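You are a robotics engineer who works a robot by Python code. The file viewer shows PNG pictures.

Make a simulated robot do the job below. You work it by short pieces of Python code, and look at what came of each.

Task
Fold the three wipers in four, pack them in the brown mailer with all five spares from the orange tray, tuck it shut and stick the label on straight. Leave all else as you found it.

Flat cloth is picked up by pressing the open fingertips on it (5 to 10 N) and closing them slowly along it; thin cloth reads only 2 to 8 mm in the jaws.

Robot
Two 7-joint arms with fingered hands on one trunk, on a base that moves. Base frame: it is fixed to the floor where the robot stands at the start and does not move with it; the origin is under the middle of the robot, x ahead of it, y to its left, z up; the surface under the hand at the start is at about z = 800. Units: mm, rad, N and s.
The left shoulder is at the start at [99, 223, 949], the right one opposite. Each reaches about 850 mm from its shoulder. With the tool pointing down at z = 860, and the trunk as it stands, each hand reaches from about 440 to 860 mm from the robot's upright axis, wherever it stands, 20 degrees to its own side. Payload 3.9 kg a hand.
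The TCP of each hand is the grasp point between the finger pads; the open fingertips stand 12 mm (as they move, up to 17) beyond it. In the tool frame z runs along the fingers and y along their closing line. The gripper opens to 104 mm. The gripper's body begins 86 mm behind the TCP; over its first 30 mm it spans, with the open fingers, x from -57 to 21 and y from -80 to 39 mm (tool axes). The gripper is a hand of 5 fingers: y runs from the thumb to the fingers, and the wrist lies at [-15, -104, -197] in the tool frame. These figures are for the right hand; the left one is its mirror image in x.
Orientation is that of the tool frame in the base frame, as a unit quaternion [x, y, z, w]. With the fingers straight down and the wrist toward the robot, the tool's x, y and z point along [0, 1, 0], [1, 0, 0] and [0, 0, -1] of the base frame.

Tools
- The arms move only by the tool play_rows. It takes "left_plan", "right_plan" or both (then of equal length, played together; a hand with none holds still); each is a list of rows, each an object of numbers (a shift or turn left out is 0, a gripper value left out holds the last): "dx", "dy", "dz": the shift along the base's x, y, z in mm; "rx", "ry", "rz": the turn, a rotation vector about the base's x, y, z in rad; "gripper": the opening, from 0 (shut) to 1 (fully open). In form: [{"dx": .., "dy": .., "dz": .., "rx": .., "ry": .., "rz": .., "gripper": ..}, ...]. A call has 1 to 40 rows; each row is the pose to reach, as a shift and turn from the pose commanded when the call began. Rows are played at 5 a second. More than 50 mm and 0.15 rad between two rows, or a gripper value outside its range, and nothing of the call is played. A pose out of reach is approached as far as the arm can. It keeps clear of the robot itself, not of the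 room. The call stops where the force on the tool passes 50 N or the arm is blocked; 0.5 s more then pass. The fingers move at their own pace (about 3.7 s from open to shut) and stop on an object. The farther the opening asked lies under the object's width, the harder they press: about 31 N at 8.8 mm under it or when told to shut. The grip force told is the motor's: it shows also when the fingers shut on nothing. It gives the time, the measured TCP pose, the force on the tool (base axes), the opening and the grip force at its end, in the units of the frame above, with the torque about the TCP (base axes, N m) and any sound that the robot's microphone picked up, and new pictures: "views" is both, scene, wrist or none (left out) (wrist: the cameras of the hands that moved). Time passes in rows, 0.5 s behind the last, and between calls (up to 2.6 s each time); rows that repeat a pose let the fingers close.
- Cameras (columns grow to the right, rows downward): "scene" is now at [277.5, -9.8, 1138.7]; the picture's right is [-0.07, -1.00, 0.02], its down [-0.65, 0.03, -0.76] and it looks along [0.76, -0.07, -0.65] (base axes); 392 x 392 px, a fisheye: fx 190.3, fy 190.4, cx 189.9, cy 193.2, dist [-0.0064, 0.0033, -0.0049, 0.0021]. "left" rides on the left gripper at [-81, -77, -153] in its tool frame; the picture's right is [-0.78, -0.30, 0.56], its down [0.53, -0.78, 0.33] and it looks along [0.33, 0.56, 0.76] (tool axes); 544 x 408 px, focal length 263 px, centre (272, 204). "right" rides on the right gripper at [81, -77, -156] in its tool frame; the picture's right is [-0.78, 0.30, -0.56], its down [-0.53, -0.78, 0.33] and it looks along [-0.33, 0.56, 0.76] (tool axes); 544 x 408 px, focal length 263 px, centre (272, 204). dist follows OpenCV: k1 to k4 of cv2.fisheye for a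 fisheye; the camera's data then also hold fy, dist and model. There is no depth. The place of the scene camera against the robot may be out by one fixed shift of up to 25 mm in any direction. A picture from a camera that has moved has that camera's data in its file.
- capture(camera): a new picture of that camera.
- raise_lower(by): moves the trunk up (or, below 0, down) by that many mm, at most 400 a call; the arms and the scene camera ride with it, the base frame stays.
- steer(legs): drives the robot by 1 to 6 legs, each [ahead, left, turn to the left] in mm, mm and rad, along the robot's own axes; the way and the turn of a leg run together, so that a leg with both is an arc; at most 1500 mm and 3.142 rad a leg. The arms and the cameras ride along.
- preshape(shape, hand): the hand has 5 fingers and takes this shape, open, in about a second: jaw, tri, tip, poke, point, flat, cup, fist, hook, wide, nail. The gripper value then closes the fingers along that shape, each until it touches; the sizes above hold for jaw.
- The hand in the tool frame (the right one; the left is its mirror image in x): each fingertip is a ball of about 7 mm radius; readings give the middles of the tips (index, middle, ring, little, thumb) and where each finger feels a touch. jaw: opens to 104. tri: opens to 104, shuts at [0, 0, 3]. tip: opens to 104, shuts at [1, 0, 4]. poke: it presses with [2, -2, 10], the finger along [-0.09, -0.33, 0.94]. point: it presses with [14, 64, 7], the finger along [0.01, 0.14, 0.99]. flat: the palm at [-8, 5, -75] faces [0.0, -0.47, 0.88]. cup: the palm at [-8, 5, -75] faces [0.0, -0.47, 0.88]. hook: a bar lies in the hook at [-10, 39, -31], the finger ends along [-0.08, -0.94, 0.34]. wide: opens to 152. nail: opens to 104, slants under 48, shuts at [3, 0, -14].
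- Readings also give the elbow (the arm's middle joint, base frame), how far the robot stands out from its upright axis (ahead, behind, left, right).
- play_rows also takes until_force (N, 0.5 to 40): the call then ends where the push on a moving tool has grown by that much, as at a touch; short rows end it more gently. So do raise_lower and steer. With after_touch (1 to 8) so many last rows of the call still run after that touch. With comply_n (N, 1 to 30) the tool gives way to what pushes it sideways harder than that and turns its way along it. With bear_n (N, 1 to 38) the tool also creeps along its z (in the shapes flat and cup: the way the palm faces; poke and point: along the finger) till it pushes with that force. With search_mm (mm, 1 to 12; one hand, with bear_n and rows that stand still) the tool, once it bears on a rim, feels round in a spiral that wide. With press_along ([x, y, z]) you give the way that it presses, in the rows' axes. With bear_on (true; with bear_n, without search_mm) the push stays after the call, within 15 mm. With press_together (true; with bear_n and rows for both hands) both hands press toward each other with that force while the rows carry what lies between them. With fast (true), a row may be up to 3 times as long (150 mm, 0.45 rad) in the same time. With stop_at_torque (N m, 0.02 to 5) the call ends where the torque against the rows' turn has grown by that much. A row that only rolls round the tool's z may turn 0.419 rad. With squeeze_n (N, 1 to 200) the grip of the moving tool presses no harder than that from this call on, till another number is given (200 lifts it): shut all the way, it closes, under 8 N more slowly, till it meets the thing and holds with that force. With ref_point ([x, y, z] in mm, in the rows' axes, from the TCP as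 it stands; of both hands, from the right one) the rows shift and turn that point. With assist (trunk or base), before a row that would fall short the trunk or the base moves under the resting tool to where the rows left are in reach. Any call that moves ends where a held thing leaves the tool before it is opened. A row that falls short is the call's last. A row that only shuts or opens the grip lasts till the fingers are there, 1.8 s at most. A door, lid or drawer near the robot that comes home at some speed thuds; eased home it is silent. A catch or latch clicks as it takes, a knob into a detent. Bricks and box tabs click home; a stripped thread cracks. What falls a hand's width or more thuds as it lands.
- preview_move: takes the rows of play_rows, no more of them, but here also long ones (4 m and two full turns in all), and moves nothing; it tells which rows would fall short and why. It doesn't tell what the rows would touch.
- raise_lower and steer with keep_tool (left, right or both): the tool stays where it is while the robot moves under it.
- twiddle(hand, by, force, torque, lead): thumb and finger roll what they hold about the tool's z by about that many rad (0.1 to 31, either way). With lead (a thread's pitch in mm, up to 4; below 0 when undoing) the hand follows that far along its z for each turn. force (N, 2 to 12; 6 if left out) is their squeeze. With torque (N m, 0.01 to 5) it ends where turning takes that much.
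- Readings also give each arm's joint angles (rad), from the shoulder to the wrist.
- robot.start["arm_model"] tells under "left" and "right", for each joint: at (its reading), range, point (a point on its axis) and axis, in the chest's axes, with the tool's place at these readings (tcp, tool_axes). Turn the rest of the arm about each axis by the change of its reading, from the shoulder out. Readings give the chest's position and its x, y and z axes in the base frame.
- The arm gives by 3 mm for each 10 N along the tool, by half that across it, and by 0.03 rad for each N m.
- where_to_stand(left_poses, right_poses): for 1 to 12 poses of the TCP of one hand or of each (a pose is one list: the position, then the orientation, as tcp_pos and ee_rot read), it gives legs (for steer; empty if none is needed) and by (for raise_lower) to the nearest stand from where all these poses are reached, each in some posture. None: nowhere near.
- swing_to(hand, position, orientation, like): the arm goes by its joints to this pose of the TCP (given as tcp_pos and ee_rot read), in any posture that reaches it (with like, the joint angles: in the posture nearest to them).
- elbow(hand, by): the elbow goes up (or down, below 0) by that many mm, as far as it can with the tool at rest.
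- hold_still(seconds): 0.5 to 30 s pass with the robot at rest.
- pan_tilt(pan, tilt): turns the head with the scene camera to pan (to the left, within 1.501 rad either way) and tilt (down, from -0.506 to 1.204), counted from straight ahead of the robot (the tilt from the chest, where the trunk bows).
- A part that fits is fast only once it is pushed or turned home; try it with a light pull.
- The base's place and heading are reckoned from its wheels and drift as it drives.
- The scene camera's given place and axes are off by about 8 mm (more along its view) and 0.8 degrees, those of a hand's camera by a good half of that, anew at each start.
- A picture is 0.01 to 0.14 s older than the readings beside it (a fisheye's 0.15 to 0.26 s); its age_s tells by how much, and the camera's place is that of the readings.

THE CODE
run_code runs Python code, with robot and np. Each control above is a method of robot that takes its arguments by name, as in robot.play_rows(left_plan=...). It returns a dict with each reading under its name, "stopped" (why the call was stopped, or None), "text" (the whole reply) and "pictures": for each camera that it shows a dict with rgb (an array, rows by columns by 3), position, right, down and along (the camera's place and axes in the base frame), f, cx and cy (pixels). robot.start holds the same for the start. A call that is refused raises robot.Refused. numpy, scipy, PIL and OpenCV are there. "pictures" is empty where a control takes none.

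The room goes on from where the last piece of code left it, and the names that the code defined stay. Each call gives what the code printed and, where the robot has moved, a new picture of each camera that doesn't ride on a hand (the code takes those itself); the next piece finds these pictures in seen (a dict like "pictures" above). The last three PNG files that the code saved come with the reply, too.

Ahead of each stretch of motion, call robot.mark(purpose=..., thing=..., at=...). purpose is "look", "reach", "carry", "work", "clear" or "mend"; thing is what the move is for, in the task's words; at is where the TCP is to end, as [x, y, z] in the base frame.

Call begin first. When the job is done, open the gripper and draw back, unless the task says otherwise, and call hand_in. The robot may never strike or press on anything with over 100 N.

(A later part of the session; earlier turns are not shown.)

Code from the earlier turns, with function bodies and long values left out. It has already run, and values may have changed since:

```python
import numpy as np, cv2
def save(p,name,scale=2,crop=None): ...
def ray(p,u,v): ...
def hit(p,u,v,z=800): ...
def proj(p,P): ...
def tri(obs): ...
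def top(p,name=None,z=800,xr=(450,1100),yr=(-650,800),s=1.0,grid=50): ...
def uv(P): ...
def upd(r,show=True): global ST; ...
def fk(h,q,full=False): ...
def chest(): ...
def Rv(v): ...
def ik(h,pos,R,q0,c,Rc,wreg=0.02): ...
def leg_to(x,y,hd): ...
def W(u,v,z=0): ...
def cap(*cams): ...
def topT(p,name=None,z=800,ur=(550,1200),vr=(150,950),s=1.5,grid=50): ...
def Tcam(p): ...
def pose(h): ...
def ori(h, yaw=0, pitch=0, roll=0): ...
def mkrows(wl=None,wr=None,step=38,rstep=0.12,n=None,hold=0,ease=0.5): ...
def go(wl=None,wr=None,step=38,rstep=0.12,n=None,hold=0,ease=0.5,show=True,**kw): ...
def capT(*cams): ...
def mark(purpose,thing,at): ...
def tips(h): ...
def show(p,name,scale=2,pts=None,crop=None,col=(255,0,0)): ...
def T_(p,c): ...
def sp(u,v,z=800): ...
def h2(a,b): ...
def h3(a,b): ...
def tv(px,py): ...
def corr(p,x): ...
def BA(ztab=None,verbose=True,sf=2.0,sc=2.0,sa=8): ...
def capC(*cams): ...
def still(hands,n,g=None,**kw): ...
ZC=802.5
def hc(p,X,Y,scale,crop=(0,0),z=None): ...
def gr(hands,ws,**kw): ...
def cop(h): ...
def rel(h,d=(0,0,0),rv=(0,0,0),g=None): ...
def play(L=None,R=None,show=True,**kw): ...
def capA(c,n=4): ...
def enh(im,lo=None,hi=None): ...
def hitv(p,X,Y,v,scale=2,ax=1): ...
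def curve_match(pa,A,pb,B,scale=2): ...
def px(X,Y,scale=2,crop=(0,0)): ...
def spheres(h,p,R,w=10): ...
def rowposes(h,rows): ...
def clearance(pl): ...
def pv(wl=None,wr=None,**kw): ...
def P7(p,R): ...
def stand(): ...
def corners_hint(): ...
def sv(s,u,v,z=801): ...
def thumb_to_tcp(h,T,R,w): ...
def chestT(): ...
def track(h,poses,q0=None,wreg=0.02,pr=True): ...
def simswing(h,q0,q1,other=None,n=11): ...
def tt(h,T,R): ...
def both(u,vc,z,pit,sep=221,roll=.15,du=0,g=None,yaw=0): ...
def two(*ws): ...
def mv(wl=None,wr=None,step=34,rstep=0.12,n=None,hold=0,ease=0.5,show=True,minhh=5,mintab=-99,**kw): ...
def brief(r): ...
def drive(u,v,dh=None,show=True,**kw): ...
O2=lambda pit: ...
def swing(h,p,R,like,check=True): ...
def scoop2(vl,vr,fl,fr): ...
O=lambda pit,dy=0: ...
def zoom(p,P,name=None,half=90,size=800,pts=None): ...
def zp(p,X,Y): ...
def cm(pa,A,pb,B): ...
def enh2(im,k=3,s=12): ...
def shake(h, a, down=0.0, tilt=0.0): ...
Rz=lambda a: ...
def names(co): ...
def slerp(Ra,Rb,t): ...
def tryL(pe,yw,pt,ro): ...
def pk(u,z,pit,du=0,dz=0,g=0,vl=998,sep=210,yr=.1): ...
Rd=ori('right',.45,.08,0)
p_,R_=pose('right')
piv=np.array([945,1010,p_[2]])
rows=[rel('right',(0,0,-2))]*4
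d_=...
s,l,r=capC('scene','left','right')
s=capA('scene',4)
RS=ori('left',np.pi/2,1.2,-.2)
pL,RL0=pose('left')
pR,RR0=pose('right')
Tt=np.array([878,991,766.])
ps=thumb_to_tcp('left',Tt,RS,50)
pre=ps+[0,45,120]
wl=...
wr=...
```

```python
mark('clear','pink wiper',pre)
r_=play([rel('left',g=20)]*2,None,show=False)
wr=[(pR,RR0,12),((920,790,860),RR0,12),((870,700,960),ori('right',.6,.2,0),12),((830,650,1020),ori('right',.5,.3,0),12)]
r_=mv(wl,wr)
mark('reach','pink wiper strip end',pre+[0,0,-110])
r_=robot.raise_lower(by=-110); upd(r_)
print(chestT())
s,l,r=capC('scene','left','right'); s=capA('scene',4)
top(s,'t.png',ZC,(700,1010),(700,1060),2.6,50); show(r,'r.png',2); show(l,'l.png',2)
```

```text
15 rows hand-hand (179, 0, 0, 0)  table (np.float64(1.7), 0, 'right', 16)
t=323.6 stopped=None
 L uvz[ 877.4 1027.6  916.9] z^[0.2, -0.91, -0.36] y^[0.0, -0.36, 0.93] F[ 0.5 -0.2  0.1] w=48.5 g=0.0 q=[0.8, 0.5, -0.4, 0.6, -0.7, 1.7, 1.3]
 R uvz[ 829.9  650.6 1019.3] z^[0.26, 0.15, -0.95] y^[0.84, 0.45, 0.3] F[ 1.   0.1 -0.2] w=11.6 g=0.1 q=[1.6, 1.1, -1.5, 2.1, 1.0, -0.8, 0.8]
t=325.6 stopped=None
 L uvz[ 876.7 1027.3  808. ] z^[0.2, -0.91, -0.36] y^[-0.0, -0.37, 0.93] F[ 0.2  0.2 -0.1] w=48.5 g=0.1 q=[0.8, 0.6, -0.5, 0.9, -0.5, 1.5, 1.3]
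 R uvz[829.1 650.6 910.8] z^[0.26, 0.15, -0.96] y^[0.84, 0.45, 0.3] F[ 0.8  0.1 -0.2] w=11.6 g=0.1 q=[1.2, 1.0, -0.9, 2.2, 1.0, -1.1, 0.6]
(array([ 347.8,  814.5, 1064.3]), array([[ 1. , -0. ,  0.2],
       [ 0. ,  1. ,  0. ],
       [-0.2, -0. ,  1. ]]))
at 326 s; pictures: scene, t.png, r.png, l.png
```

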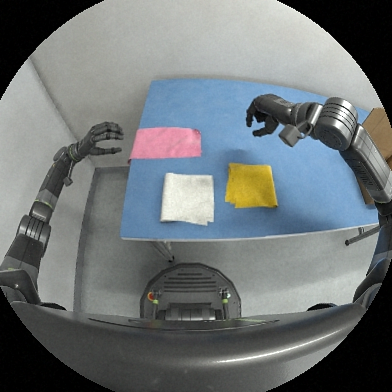

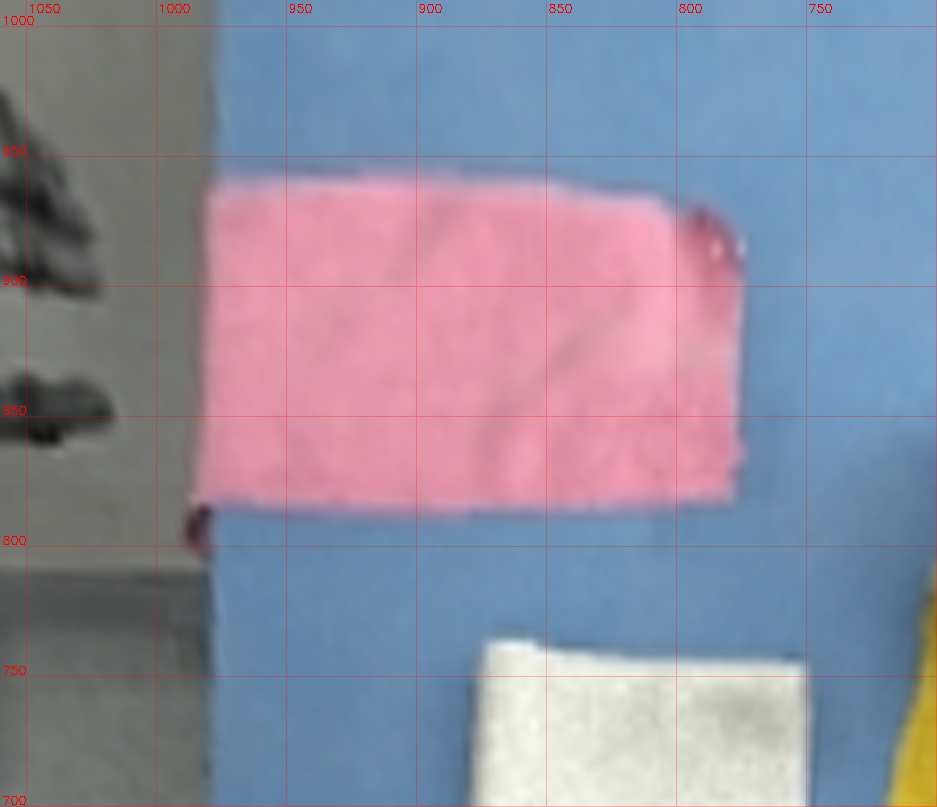

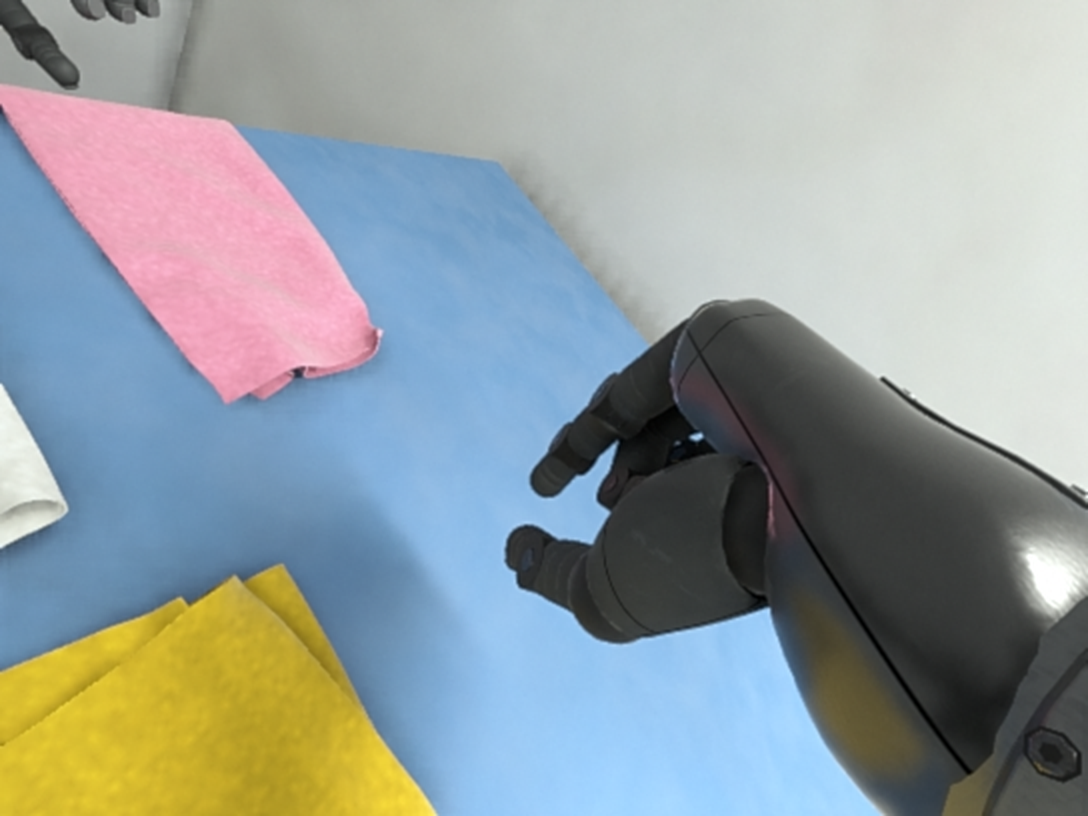

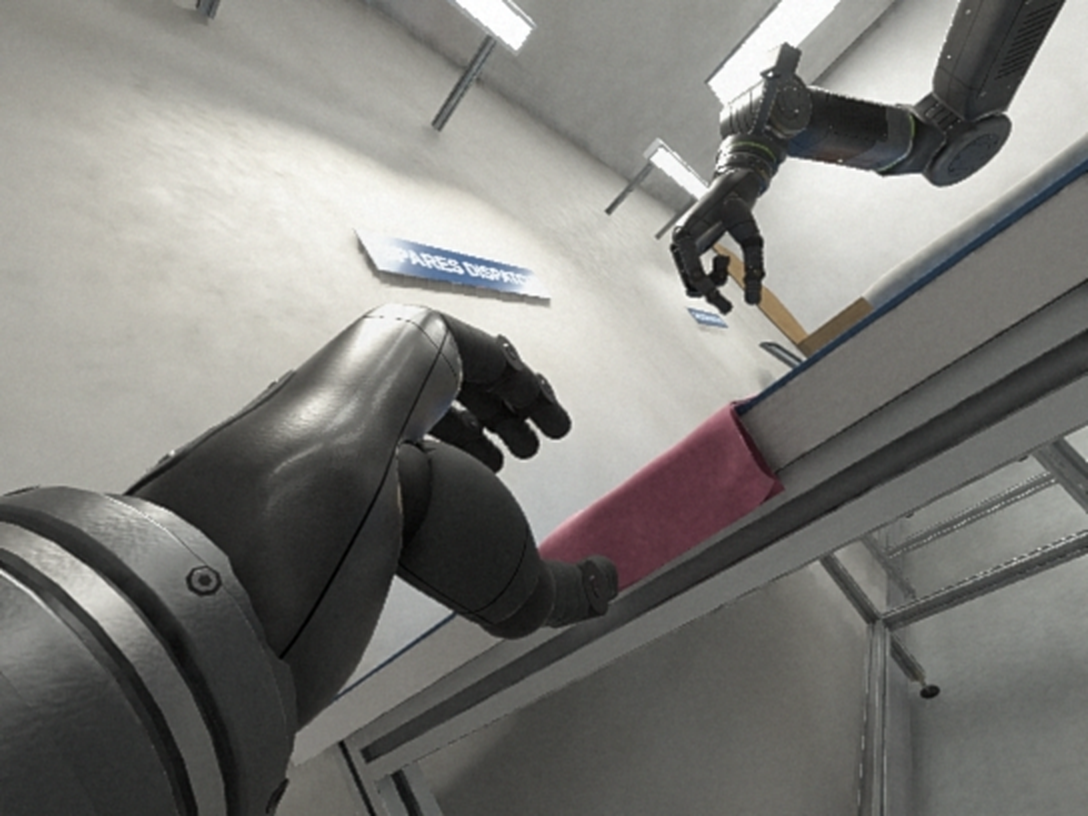

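```python
l=capA('left',4)
show(dict(l,rgb=enh2(l['rgb'],1.8,12)),'l.png',6,crop=(260,170,440,330))
for X,Y in [(778,472),(900,402),(1000,345)]: print('slab bottom edge',hitv(l,X,Y,977,2,1))
for X,Y in [(745,405),(830,348),(1000,228)]: print('slab top edge',hitv(l,X,Y,977,2,1))
for X,Y in [(700,570),(800,517),(900,462),(1050,378)]: print('underside inner',hit(l,X/2,Y/2,770))
for X,Y in [(783,489),(740,520),(680,556),(622,590)]: print('flap lower edge',[hitv(l,X,Y,vv,2,1) for vv in (975,982)])
print('thumb',tips('left'))
```

```text
slab bottom edge [817.6 977.  771.7]
slab bottom edge [768.9 977.  770.1]
slab bottom edge [736.7 977.  769. ]
slab top edge [811.5 977.  800.4]
slab top edge [774.3 977.  799.3]
slab top edge [715. 977. 799.]
underside inner [ 813.4 1094.2  770. ]
underside inner [ 789.4 1097.3  770. ]
underside inner [ 770.9 1097.9  770. ]
underside inner [ 748.9 1097.4  770. ]
flap lower edge [array([820.7, 975. , 765.1]), array([818.9, 982. , 765.7])]
flap lower edge [array([843. , 975. , 763.3]), array([840.4, 982. , 764. ])]
flap lower edge [array([875.8, 975. , 763.1]), array([872.2, 982. , 763.8])]
flap lower edge [array([912. , 975. , 763.2]), array([907.4, 982. , 763.9])]
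thumb [[ 871.6 1011.   835.9]
 [ 888.1 1013.8  836.5]
 [ 904.3 1019.7  840.3]
 [ 916.2 1034.1  846.9]
 [ 877.5 1037.   776.3]]
at 326 s; pictures: l.png
```

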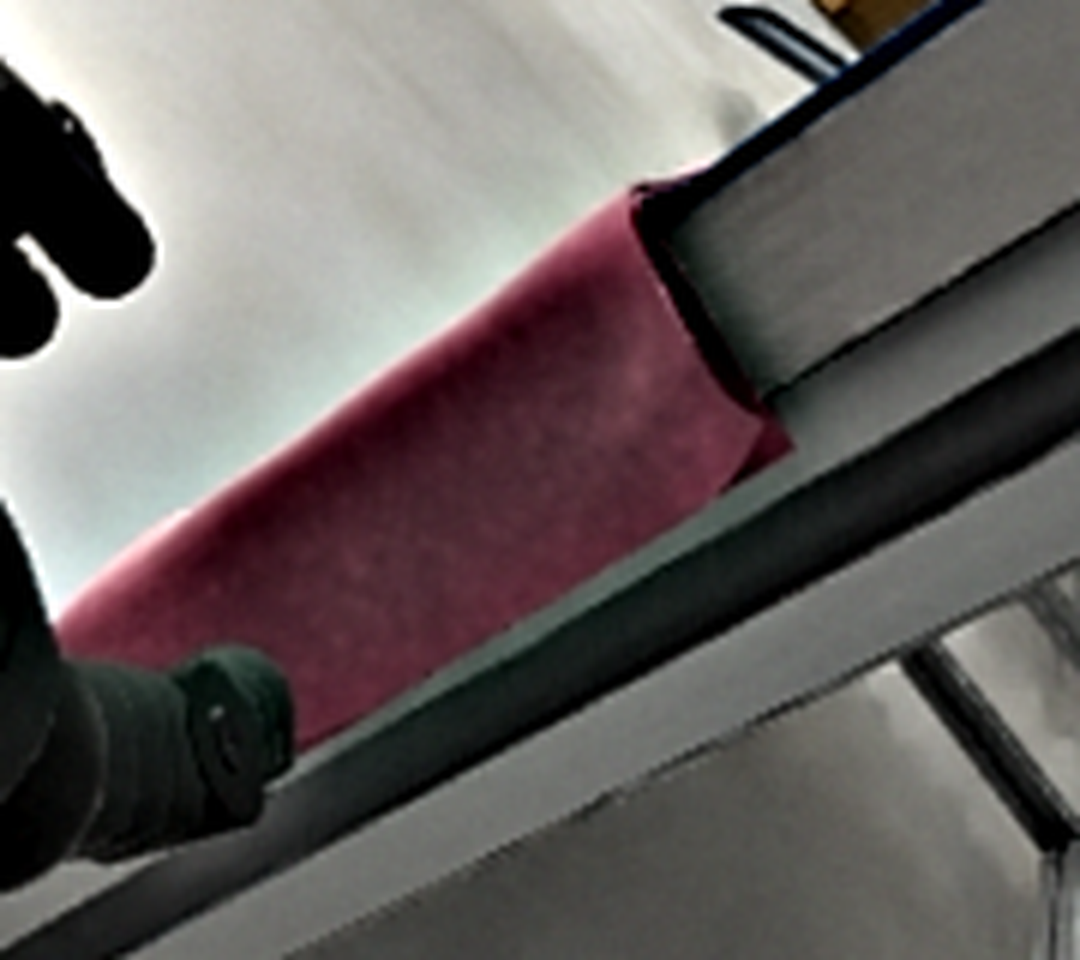

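```python
for X,Y in [(700,620),(900,517),(1050,442)]: print('frame bottom',[hit(l,X/2,Y/2,zz) for zz in (730,735,740)])
for X,Y in [(700,570),(900,462),(1050,380)]: print('slot top',[hitv(l,X,Y,vv,2,1) for vv in (970,950,930)])
print('leg far-left', hitv(l,342,742,1230,2,0), hitv(l,365,765,1230,2,0))
print(l['position'] if 'position' in l else l.keys())
show(l,'l.png',2)
```

```text
frame bottom [array([898.4, 951.3, 730. ]), array([886., 974., 735.]), array([873.5, 996.7, 740. ])]
frame bottom [array([797.4, 947.3, 730. ]), array([794.2, 970.3, 735. ]), array([791. , 993.4, 740. ])]
frame bottom [array([743. , 948.1, 730. ]), array([744.7, 971. , 735. ]), array([746.4, 994. , 740. ])]
slot top [array([874. , 970. , 753.2]), array([883.7, 950. , 750.4]), array([893.5, 930. , 747.7])]
slot top [array([782.2, 970. , 751.9]), array([783.9, 950. , 749. ]), array([785.7, 930. , 746.2])]
slot top [array([733. , 970. , 751.5]), array([730.5, 950. , 748.6]), array([728. , 930. , 745.7])]
leg far-left [1230.   958.5  770.6] [1230.   949.3  745.8]
[ 762.  1199.8  784.8]
at 326 s; pictures: l.png
```

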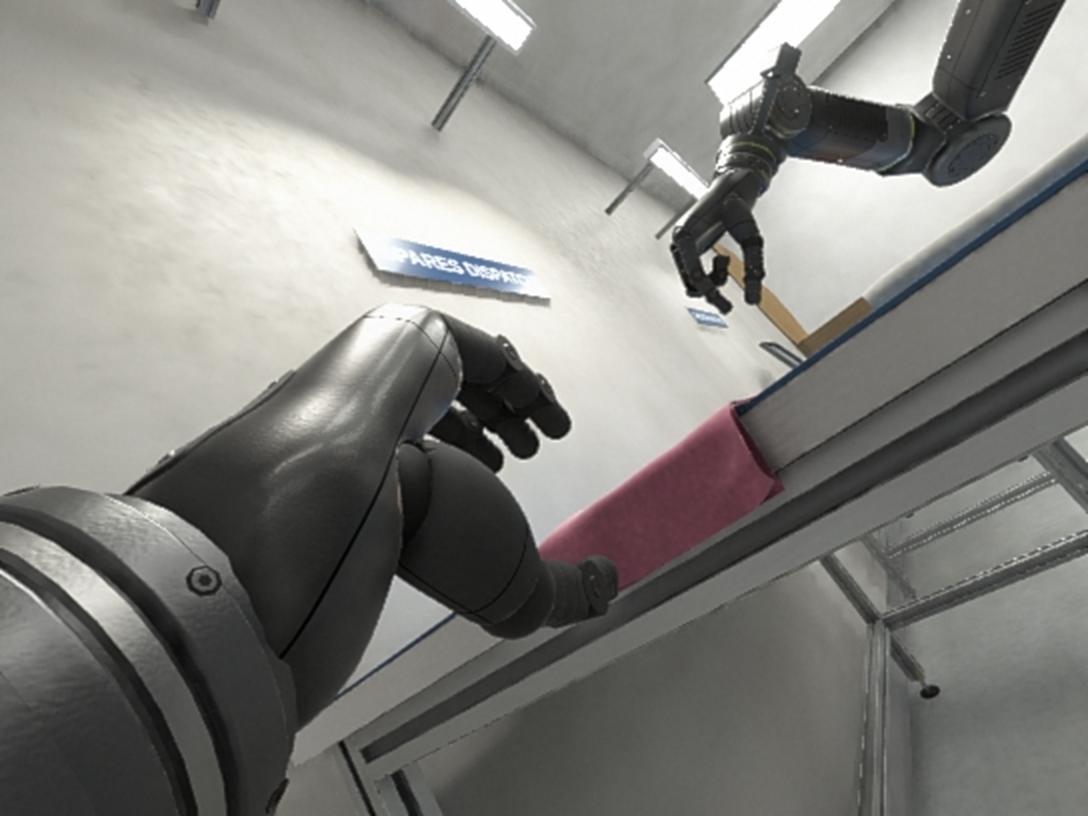

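```python
def tw(T,w,R=None,h='left'):
    R=RS if R is None else R
    return (thumb_to_tcp(h,np.array(T,float),R,w),R,w)
wl=[tw((877,1005,754),62),tw((877,973,753),62),tw((877,973,760),62),tw((877,988,762),62),tw((877,992,776),56),tw((877,993,790),46)]
pv(wl,None)
mark('reach','pink wiper strip end',wl[-1][0])
r_=mv(wl,None,step=8,ease=0.2)
s,l=capC('scene','left')
show(l,'l.png',4,crop=(230,150,450,340)); zoom(s,np.array([877,985,790.]),'zs.png',half=100); print(tips('left'))
```

```text
4 rows: every row is in reach || hand-hand (286, 1, 12, 12)  table (np.float64(21.1), 1, 'left', 12)
16 rows hand-hand (280, 9, 12, 12)  table (np.float64(19.1), 8, 'left', 12)
t=329.2 stopped=None
 L uvz[877.4 984.4 818.4] z^[0.2, -0.92, -0.35] y^[-0.0, -0.36, 0.93] F[ 0.1 -0.1 -0.5] w=43.9 g=0.1 q=[0.8, 0.6, -0.5, 1.1, -0.5, 1.4, 1.3]
 R uvz[829.7 650.3 909.5] z^[0.25, 0.15, -0.96] y^[0.84, 0.45, 0.29] F[ 0.9  0.  -0.2] w=11.6 g=0.0 q=[1.2, 1.0, -0.9, 2.2, 1.0, -1.1, 0.6]
[[872.  969.7 843.3]
 [888.8 972.1 845.7]
 [905.  979.5 845.3]
 [916.5 991.9 853.8]
 [878.2 992.  789.9]]
at 329 s; pictures: scene, l.png, zs.png
```

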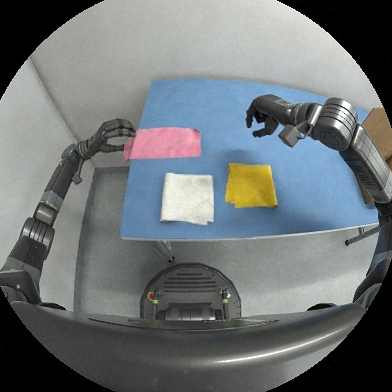

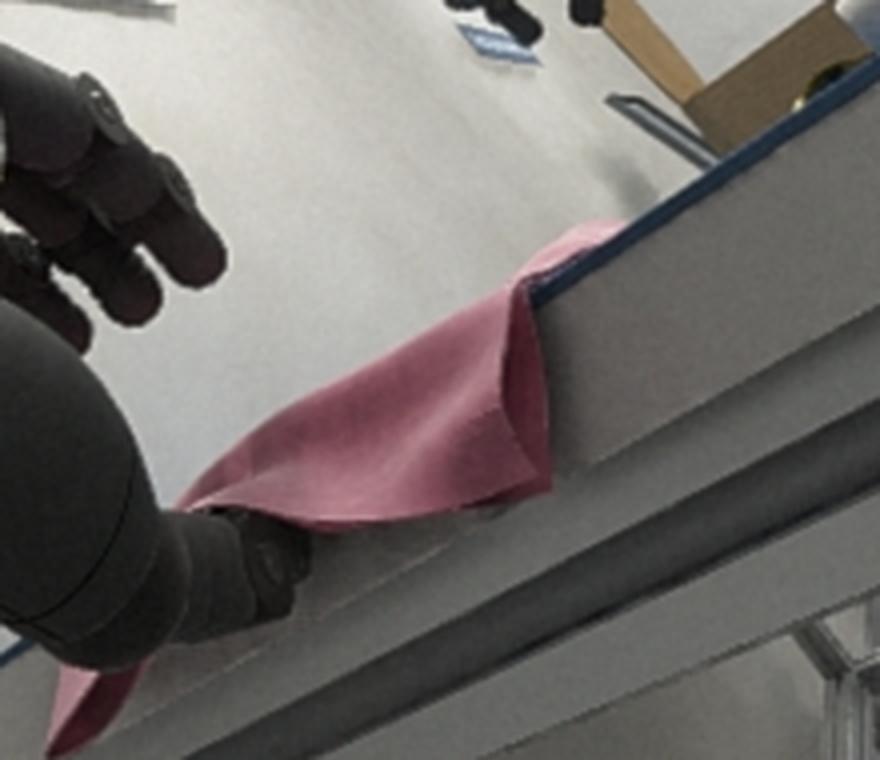

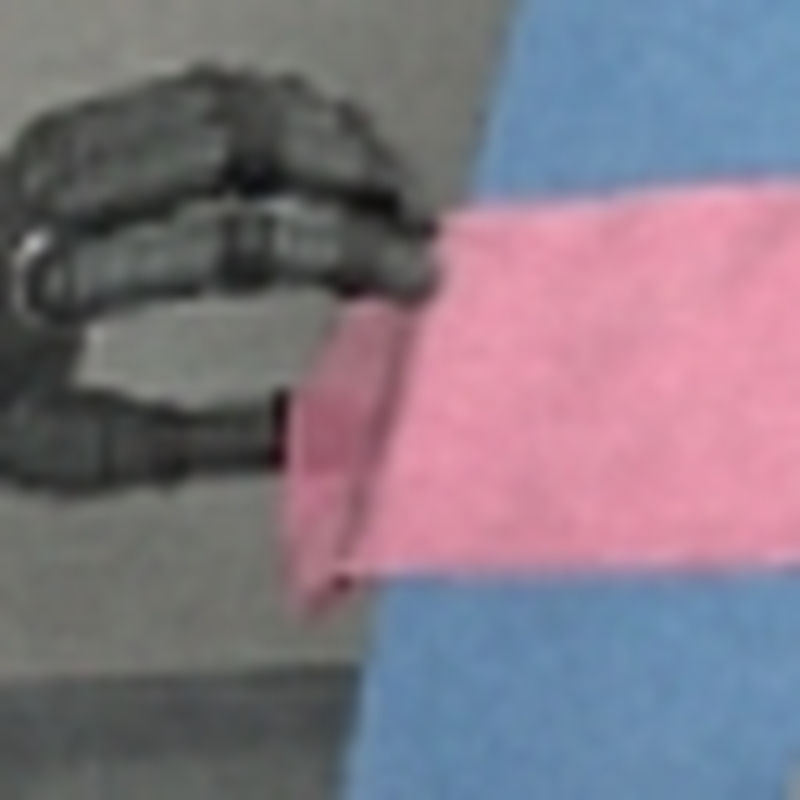

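```python
p_,R_=pose('left')
rows=[]
for w_,zz in zip([40,34,28,22,16,10,4,0,0,0,0],[790,790.5,791,792,793,794,795,796,796,796,796]):
    t_=thumb_to_tcp('left',np.array([877,992.5,zz]),RS,w_)
    rows.append(rel('left',t_-p_,g=w_))
mark('reach','pink wiper strip end',t_)
r_=play(rows,None)
l,=capC('left'); show(l,'l.png',4,crop=(230,150,450,340))
arc=[((877,985,822),1.15,-.2),((877,966,858),.95,-.17),((877,930,885),.6,-.12),((877,886,891),.25,-.06),((877,842,872),-.1,0),((877,806,831),-.3,0)]
wl=[(p,ori('left',np.pi/2,pt,ro),0) for p,pt,ro in arc]
pv(wl,None)
o=track('left',[(w[0],w[1]) for w in wl])
```

```text
t=332.1 stopped=None
 L uvz[876.5 992.6 805.5] z^[0.2, -0.92, -0.35] y^[-0.0, -0.35, 0.93] F[-0.2  0.3  2.5] w=0.0 g=30.9 q=[0.8, 0.6, -0.5, 1.0, -0.5, 1.4, 1.3]
 R uvz[829.5 650.4 909.6] z^[0.25, 0.15, -0.96] y^[0.84, 0.45, 0.29] F[ 0.9  0.2 -0.3] w=11.6 g=0.0 q=[1.2, 1.0, -0.9, 2.2, 1.0, -1.1, 0.6]
  > left_mean force: [-0.11, 0.16, 1.11]
  > right_mean force: [0.85, 0.09, -0.34]
Traceback (most recent call last):
  File "code117", line 8, in <module>
    l,=capC('left'); show(l,'l.png',4,crop=(230,150,450,340))
    ^^
ValueError: too many values to unpack (expected 1)
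at 332 s; pictures: scene
```

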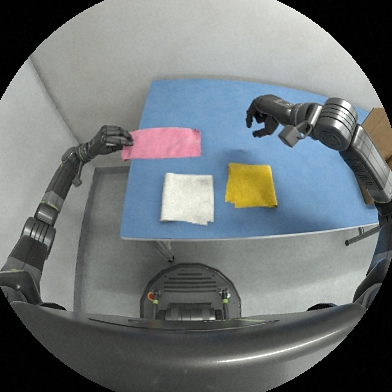

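```python
l=capC('left'); show(l,'l.png',4,crop=(230,150,450,340))
arc=[((877,985,824),1.15,-.2),((877,966,858),.95,-.17),((877,930,885),.6,-.12),((877,886,891),.25,-.06),((877,842,872),-.1,0),((877,806,831),-.3,0)]
wl=[(p,ori('left',np.pi/2,pt,ro),0) for p,pt,ro in arc]
pv(wl,None)
o=track('left',[(w[0],w[1]) for w in wl]); print(tips('left'))
```

```text
15 rows: every row is in reach || hand-hand (85, 14, 7, 12)  table (np.float64(17.4), 14, 'left', 12)
0 [0.89, 0.74, -0.87, 1.1, -0.23, 1.27, 1.19] e=0,0.00 elbow [ 561. 1249.  880.]
1 [1.07, 0.85, -1.05, 1.3, -0.3, 1.09, 1.33] e=0,0.00 elbow [ 571. 1274.  928.]
2 [1.4, 0.85, -1.29, 1.45, -0.62, 0.95, 1.72] e=0,0.00 elbow [ 602. 1273.  990.]
3 [1.68, 0.69, -1.51, 1.46, -0.92, 0.98, 2.12] e=0,0.00 elbow [ 648. 1231. 1048.]
4 [1.82, 0.41, -1.66, 1.33, -1.11, 1.12, 2.39] e=0,0.00 elbow [ 690. 1152. 1085.]
5 [1.78, 0.21, -1.69, 1.2, -1.28, 1.2, 2.51] e=0,0.00 elbow [ 708. 1087. 1073.]
[[ 870.4  985.7  807.1]
 [ 888.4  990.9  807. ]
 [ 904.8  997.   807.5]
 [ 916.3 1011.5  814.6]
 [ 877.5  991.7  797. ]]
at 332 s; pictures: scene, l.png
```

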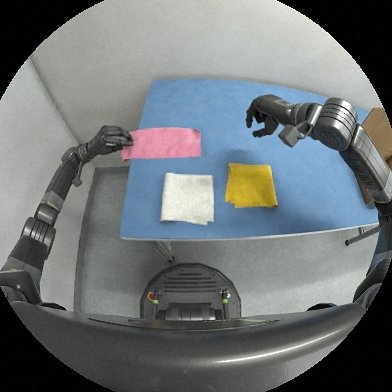

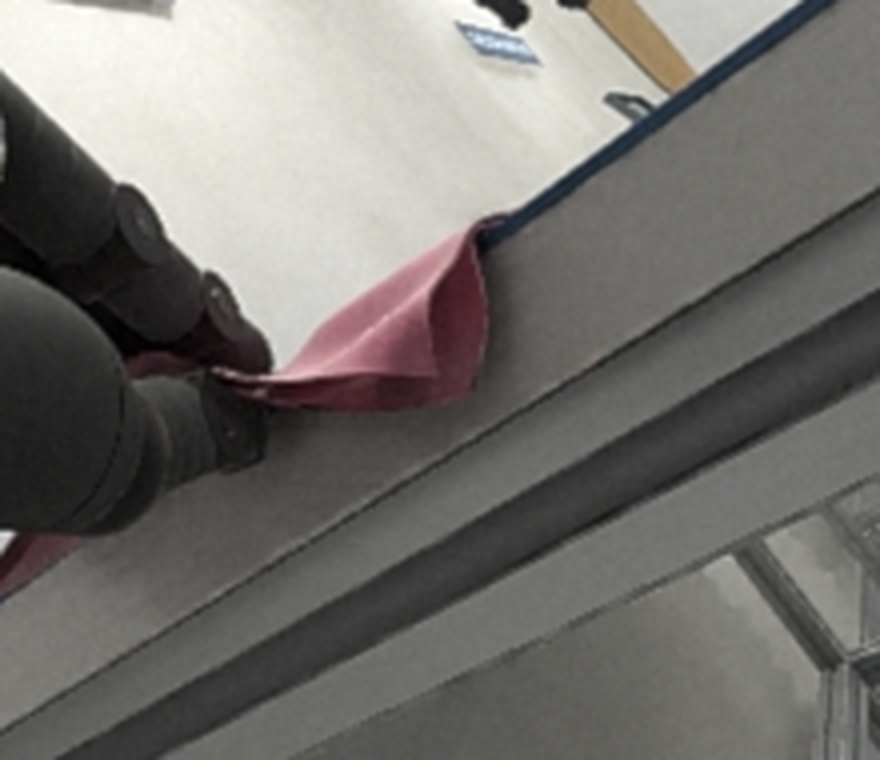

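```python
mark('work','pink wiper',wl[-1][0])
r_=mv(wl,None,step=20,rstep=.1)
s,l,r=capC('scene','left','right'); s=capA('scene',4)
top(s,'t.png',ZC,(700,1010),(700,1060),2.6,50); show(r,'r.png',2); show(l,'l.png',2)
```

```text
19 rows hand-hand (85, 18, 7, 12)  table (np.float64(17.4), 18, 'left', 12)
t=336.4 stopped=None
 L uvz[877.  805.5 829.2] z^[-0.0, 0.3, -0.95] y^[-0.0, -0.95, -0.3] F[-0.1  0.4  0.3] w=0.0 g=30.5 q=[1.6, 0.2, -1.4, 1.2, -1.5, 1.4, 2.5]
 R uvz[829.8 649.7 909.1] z^[0.25, 0.15, -0.96] y^[0.84, 0.45, 0.29] F[ 0.8  0.1 -0.4] w=11.6 g=0.1 q=[1.2, 1.0, -0.9, 2.2, 0.9, -1.1, 0.6]
at 336 s; pictures: scene, t.png, r.png, l.png
```

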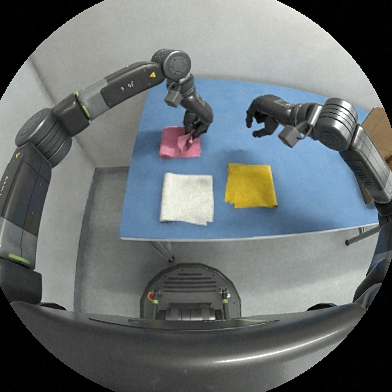

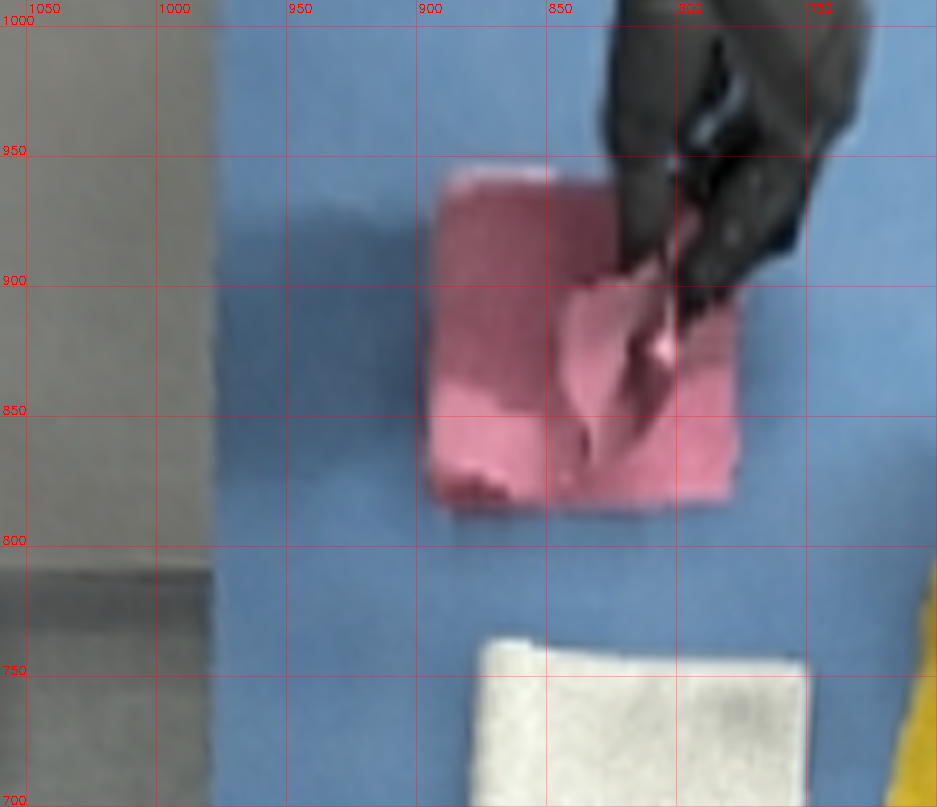

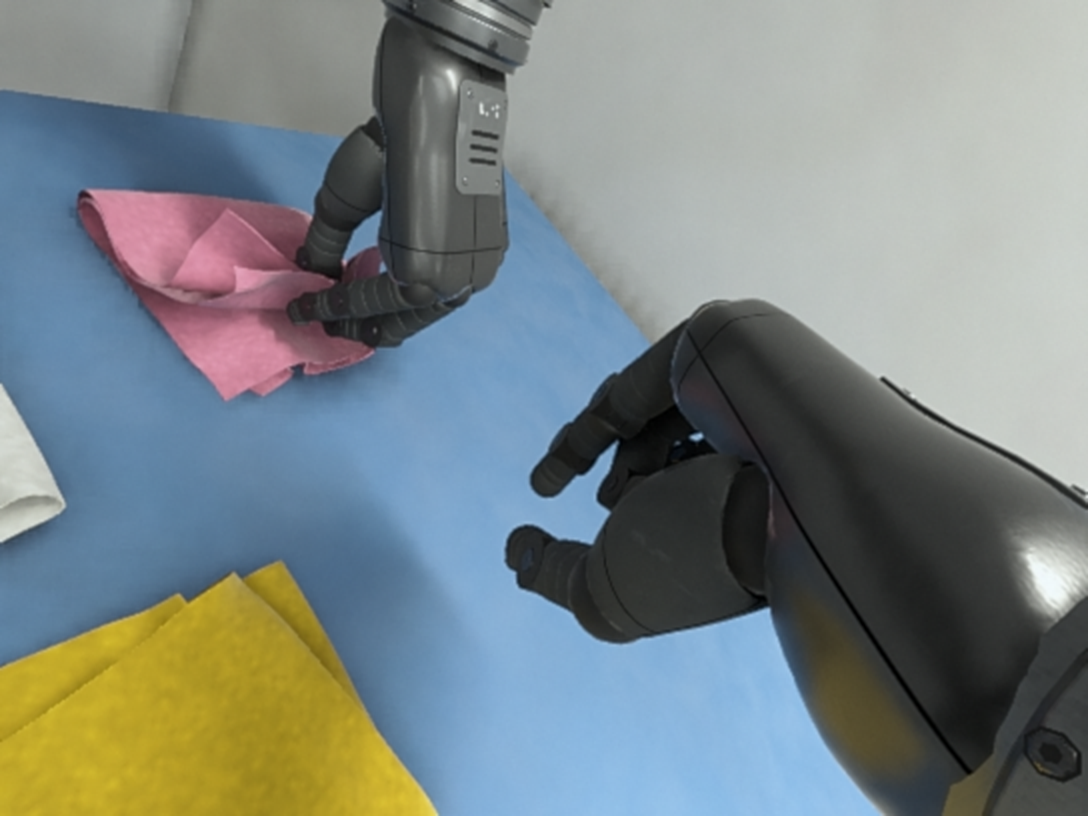

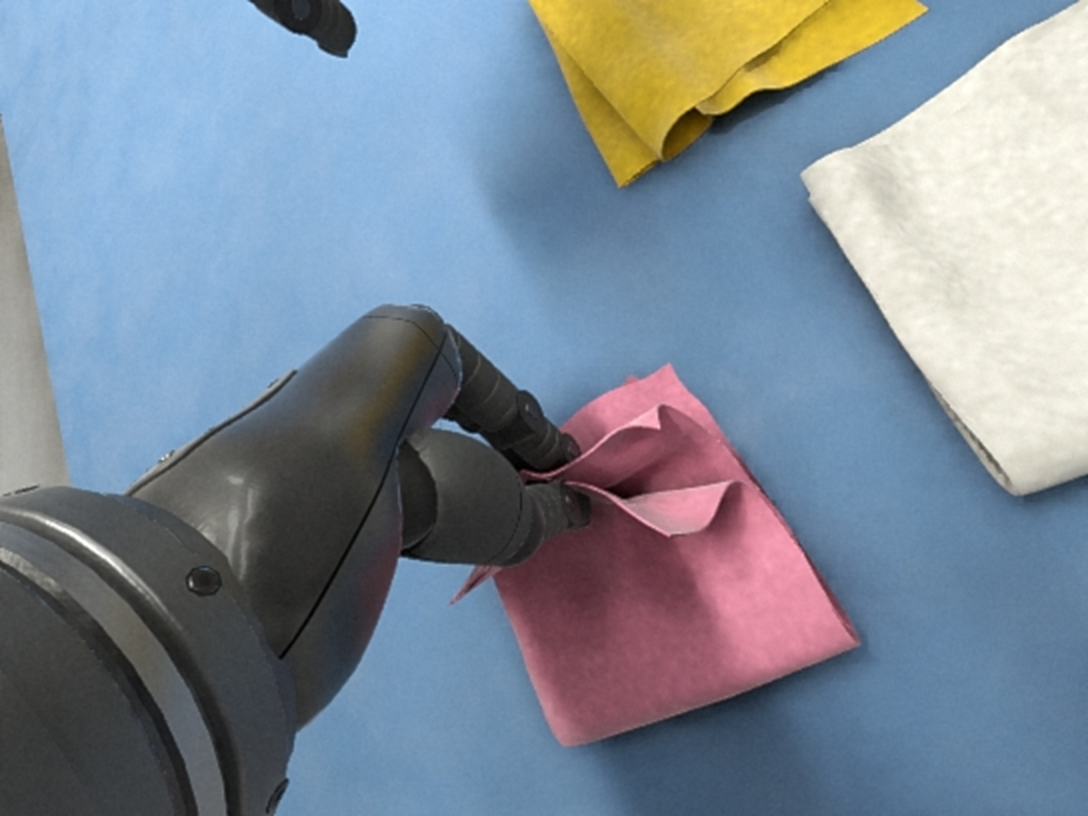

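```python
pR,RR0=pose('right')
Lo=lambda pt,ro=0: ori('left',np.pi/2,pt,ro)
RRp=ori('right',1.0,.15,0)
wl=[((877,800,830),Lo(-.5),0),((877,797,831),Lo(-.68),0)]
wr=[((815,610,925),slerp(RR0,RRp,.5),12),((805,570,940),RRp,12)]
pv(wl,wr)
mark('work','pink wiper',wl[-1][0])
r_=mv(wl,wr,step=20,rstep=.09)
l=capC('left'); show(l,'l0.png',2)
mark('clear','pink wiper',(877,750,880))
r_=play([rel('left',(0,0,1),g=12),rel('left',(0,-3,3),g=20),rel('left',(0,-10,3),g=22)],None,show=False)
wl=[((877,772,832),Lo(-.6),22),((877,755,836),Lo(-.5),24),((870,750,885),Lo(-.2),40)]
r_=mv(wl,None,step=14,rstep=.09)
s,l,r=capC('scene','left','right'); s=capA('scene',4)
top(s,'t.png',ZC,(700,1010),(700,1060),2.6,50); show(l,'l.png',2)
```

```text
5 rows: every row is in reach || hand-hand (93, 0, 7, 12)  table (np.float64(15.4), 1, 'left', 13)
7 rows hand-hand (90, 0, 7, 12)  table (np.float64(15.4), 1, 'left', 13)
t=338.4 stopped=None
 L uvz[877.1 796.4 831.9] z^[-0.0, 0.63, -0.78] y^[-0.0, -0.78, -0.63] F[-0.   0.9 -0.1] w=0.0 g=30.7 q=[1.7, -0.1, -1.6, 0.9, -1.6, 1.6, 2.6]
 R uvz[805.5 570.2 939.8] z^[0.09, 0.13, -0.99] y^[0.53, 0.84, 0.15] F[ 0.7  0.  -0.1] w=11.6 g=0.1 q=[1.2, 1.2, -0.8, 1.9, 1.8, -1.2, -0.3]
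7 rows hand-hand (110, 6, 7, 9)  table (np.float64(10.9), 0, 'left', 13)
t=341.7 stopped=None
 L uvz[870.2 749.6 884.9] z^[0.0, 0.2, -0.98] y^[-0.0, -0.98, -0.2] F[-0.4  0.1 -0.1] w=38.9 g=0.0 q=[1.7, 0.1, -1.4, 1.2, -1.5, 1.4, 2.6]
 R uvz[805.3 569.7 939.5] z^[0.09, 0.13, -0.99] y^[0.53, 0.83, 0.15] F[ 0.6 -0.1 -0.1] w=11.6 g=0.1 q=[1.2, 1.2, -0.8, 1.9, 1.8, -1.2, -0.3]
at 342 s; pictures: scene, l0.png, t.png, l.png
```

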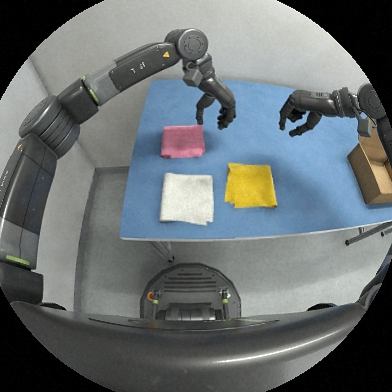

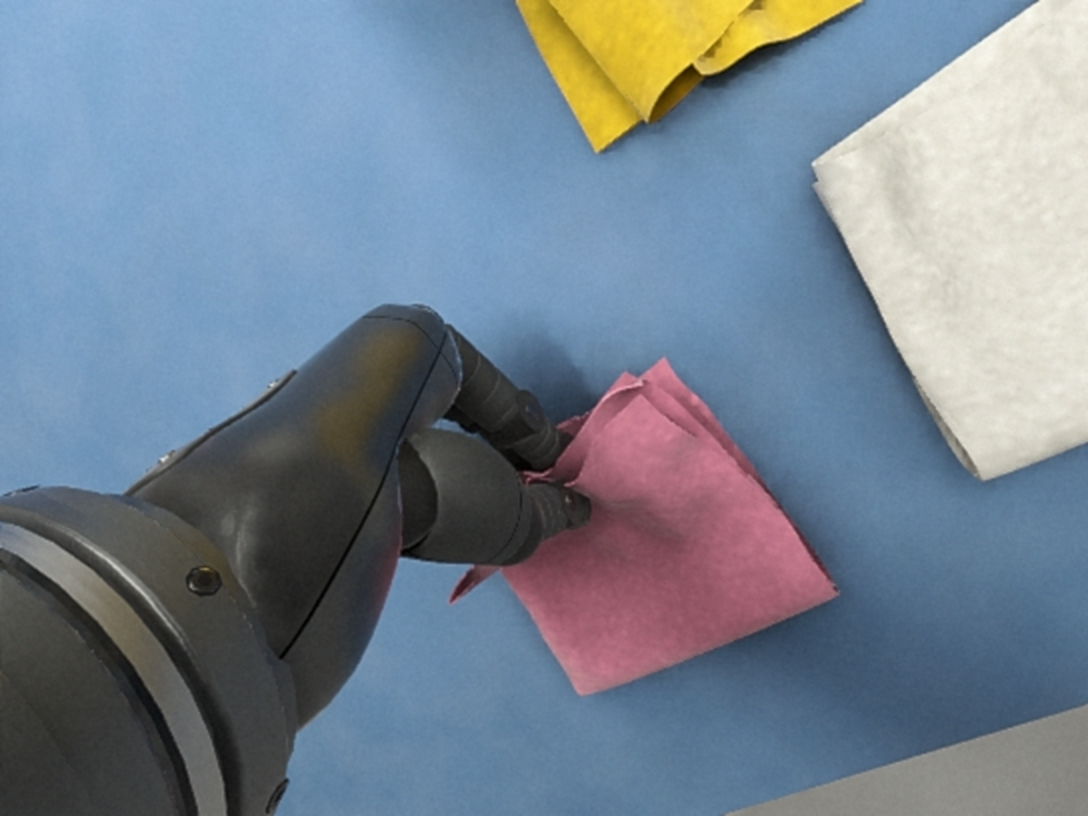

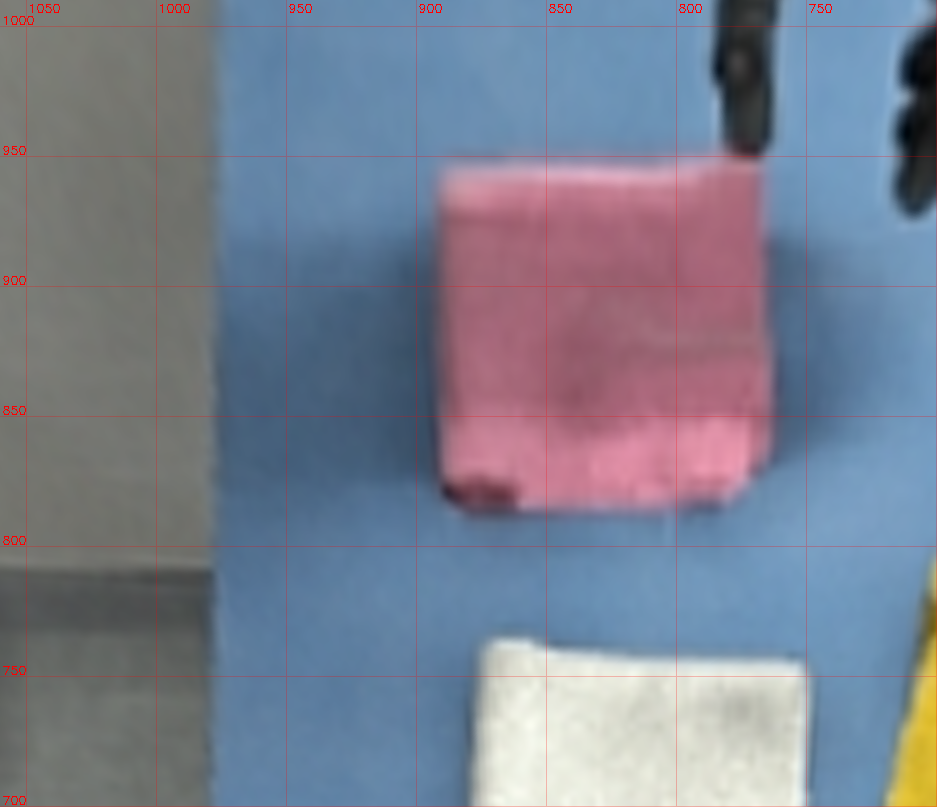

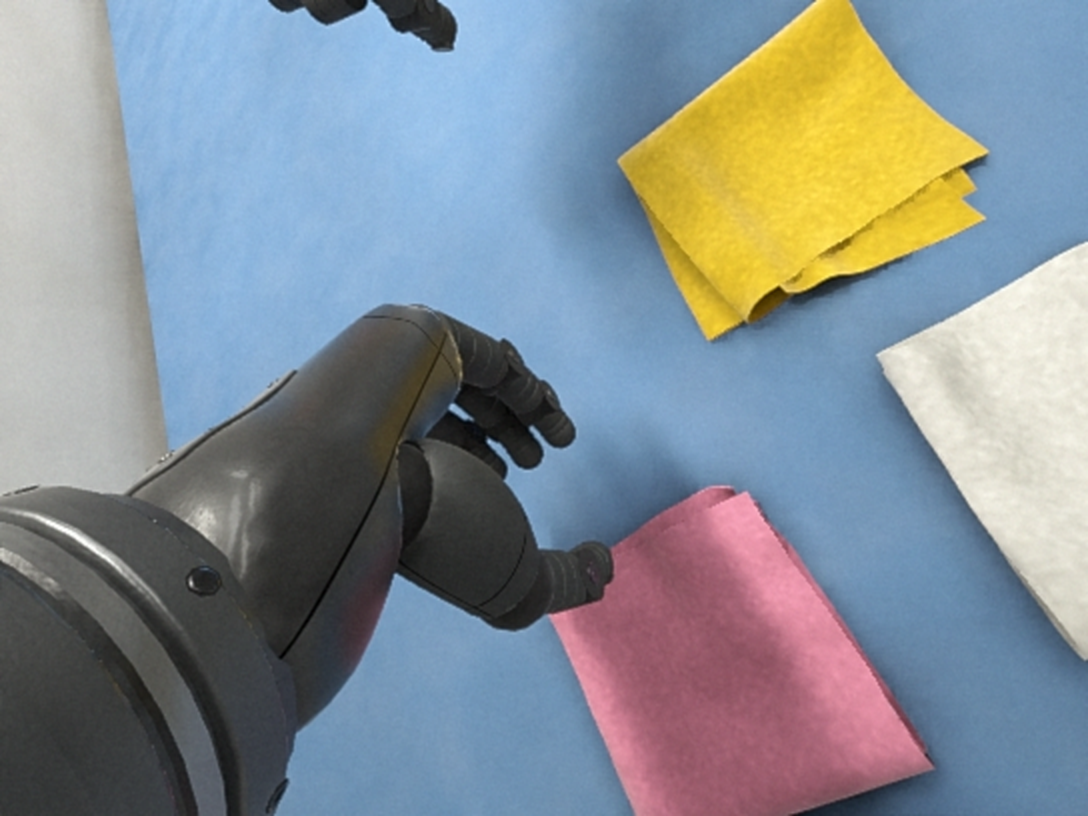

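```python
l=capA('left',4)
for n,(X,Y,z) in dict(L4=(988,153,807),mid=(975,190,804),L1=(986,218,802),far1=(710,339,803),far4=(748,321,810),farR=(618,160,808),L3=(960,170,805)).items(): print(n,hit(l,X/2,Y/2,z))
zoom(l,np.array([725,660,805.]),'zy.png',half=95); zoom(l,np.array([850,800,805.]),'zp.png',half=70)
r=capC('right'); show(r,'r.png',2)
```

```text
L4 [661.  700.5 807. ]
mid [672.1 709.9 804. ]
L1 [675.8 722.2 802. ]
far1 [793.1 699.5 803. ]
far4 [774.  705.2 810. ]
farR [779.1 577.2 808. ]
L3 [670.9 699.1 805. ]
at 342 s; pictures: zy.png, zp.png, r.png
```

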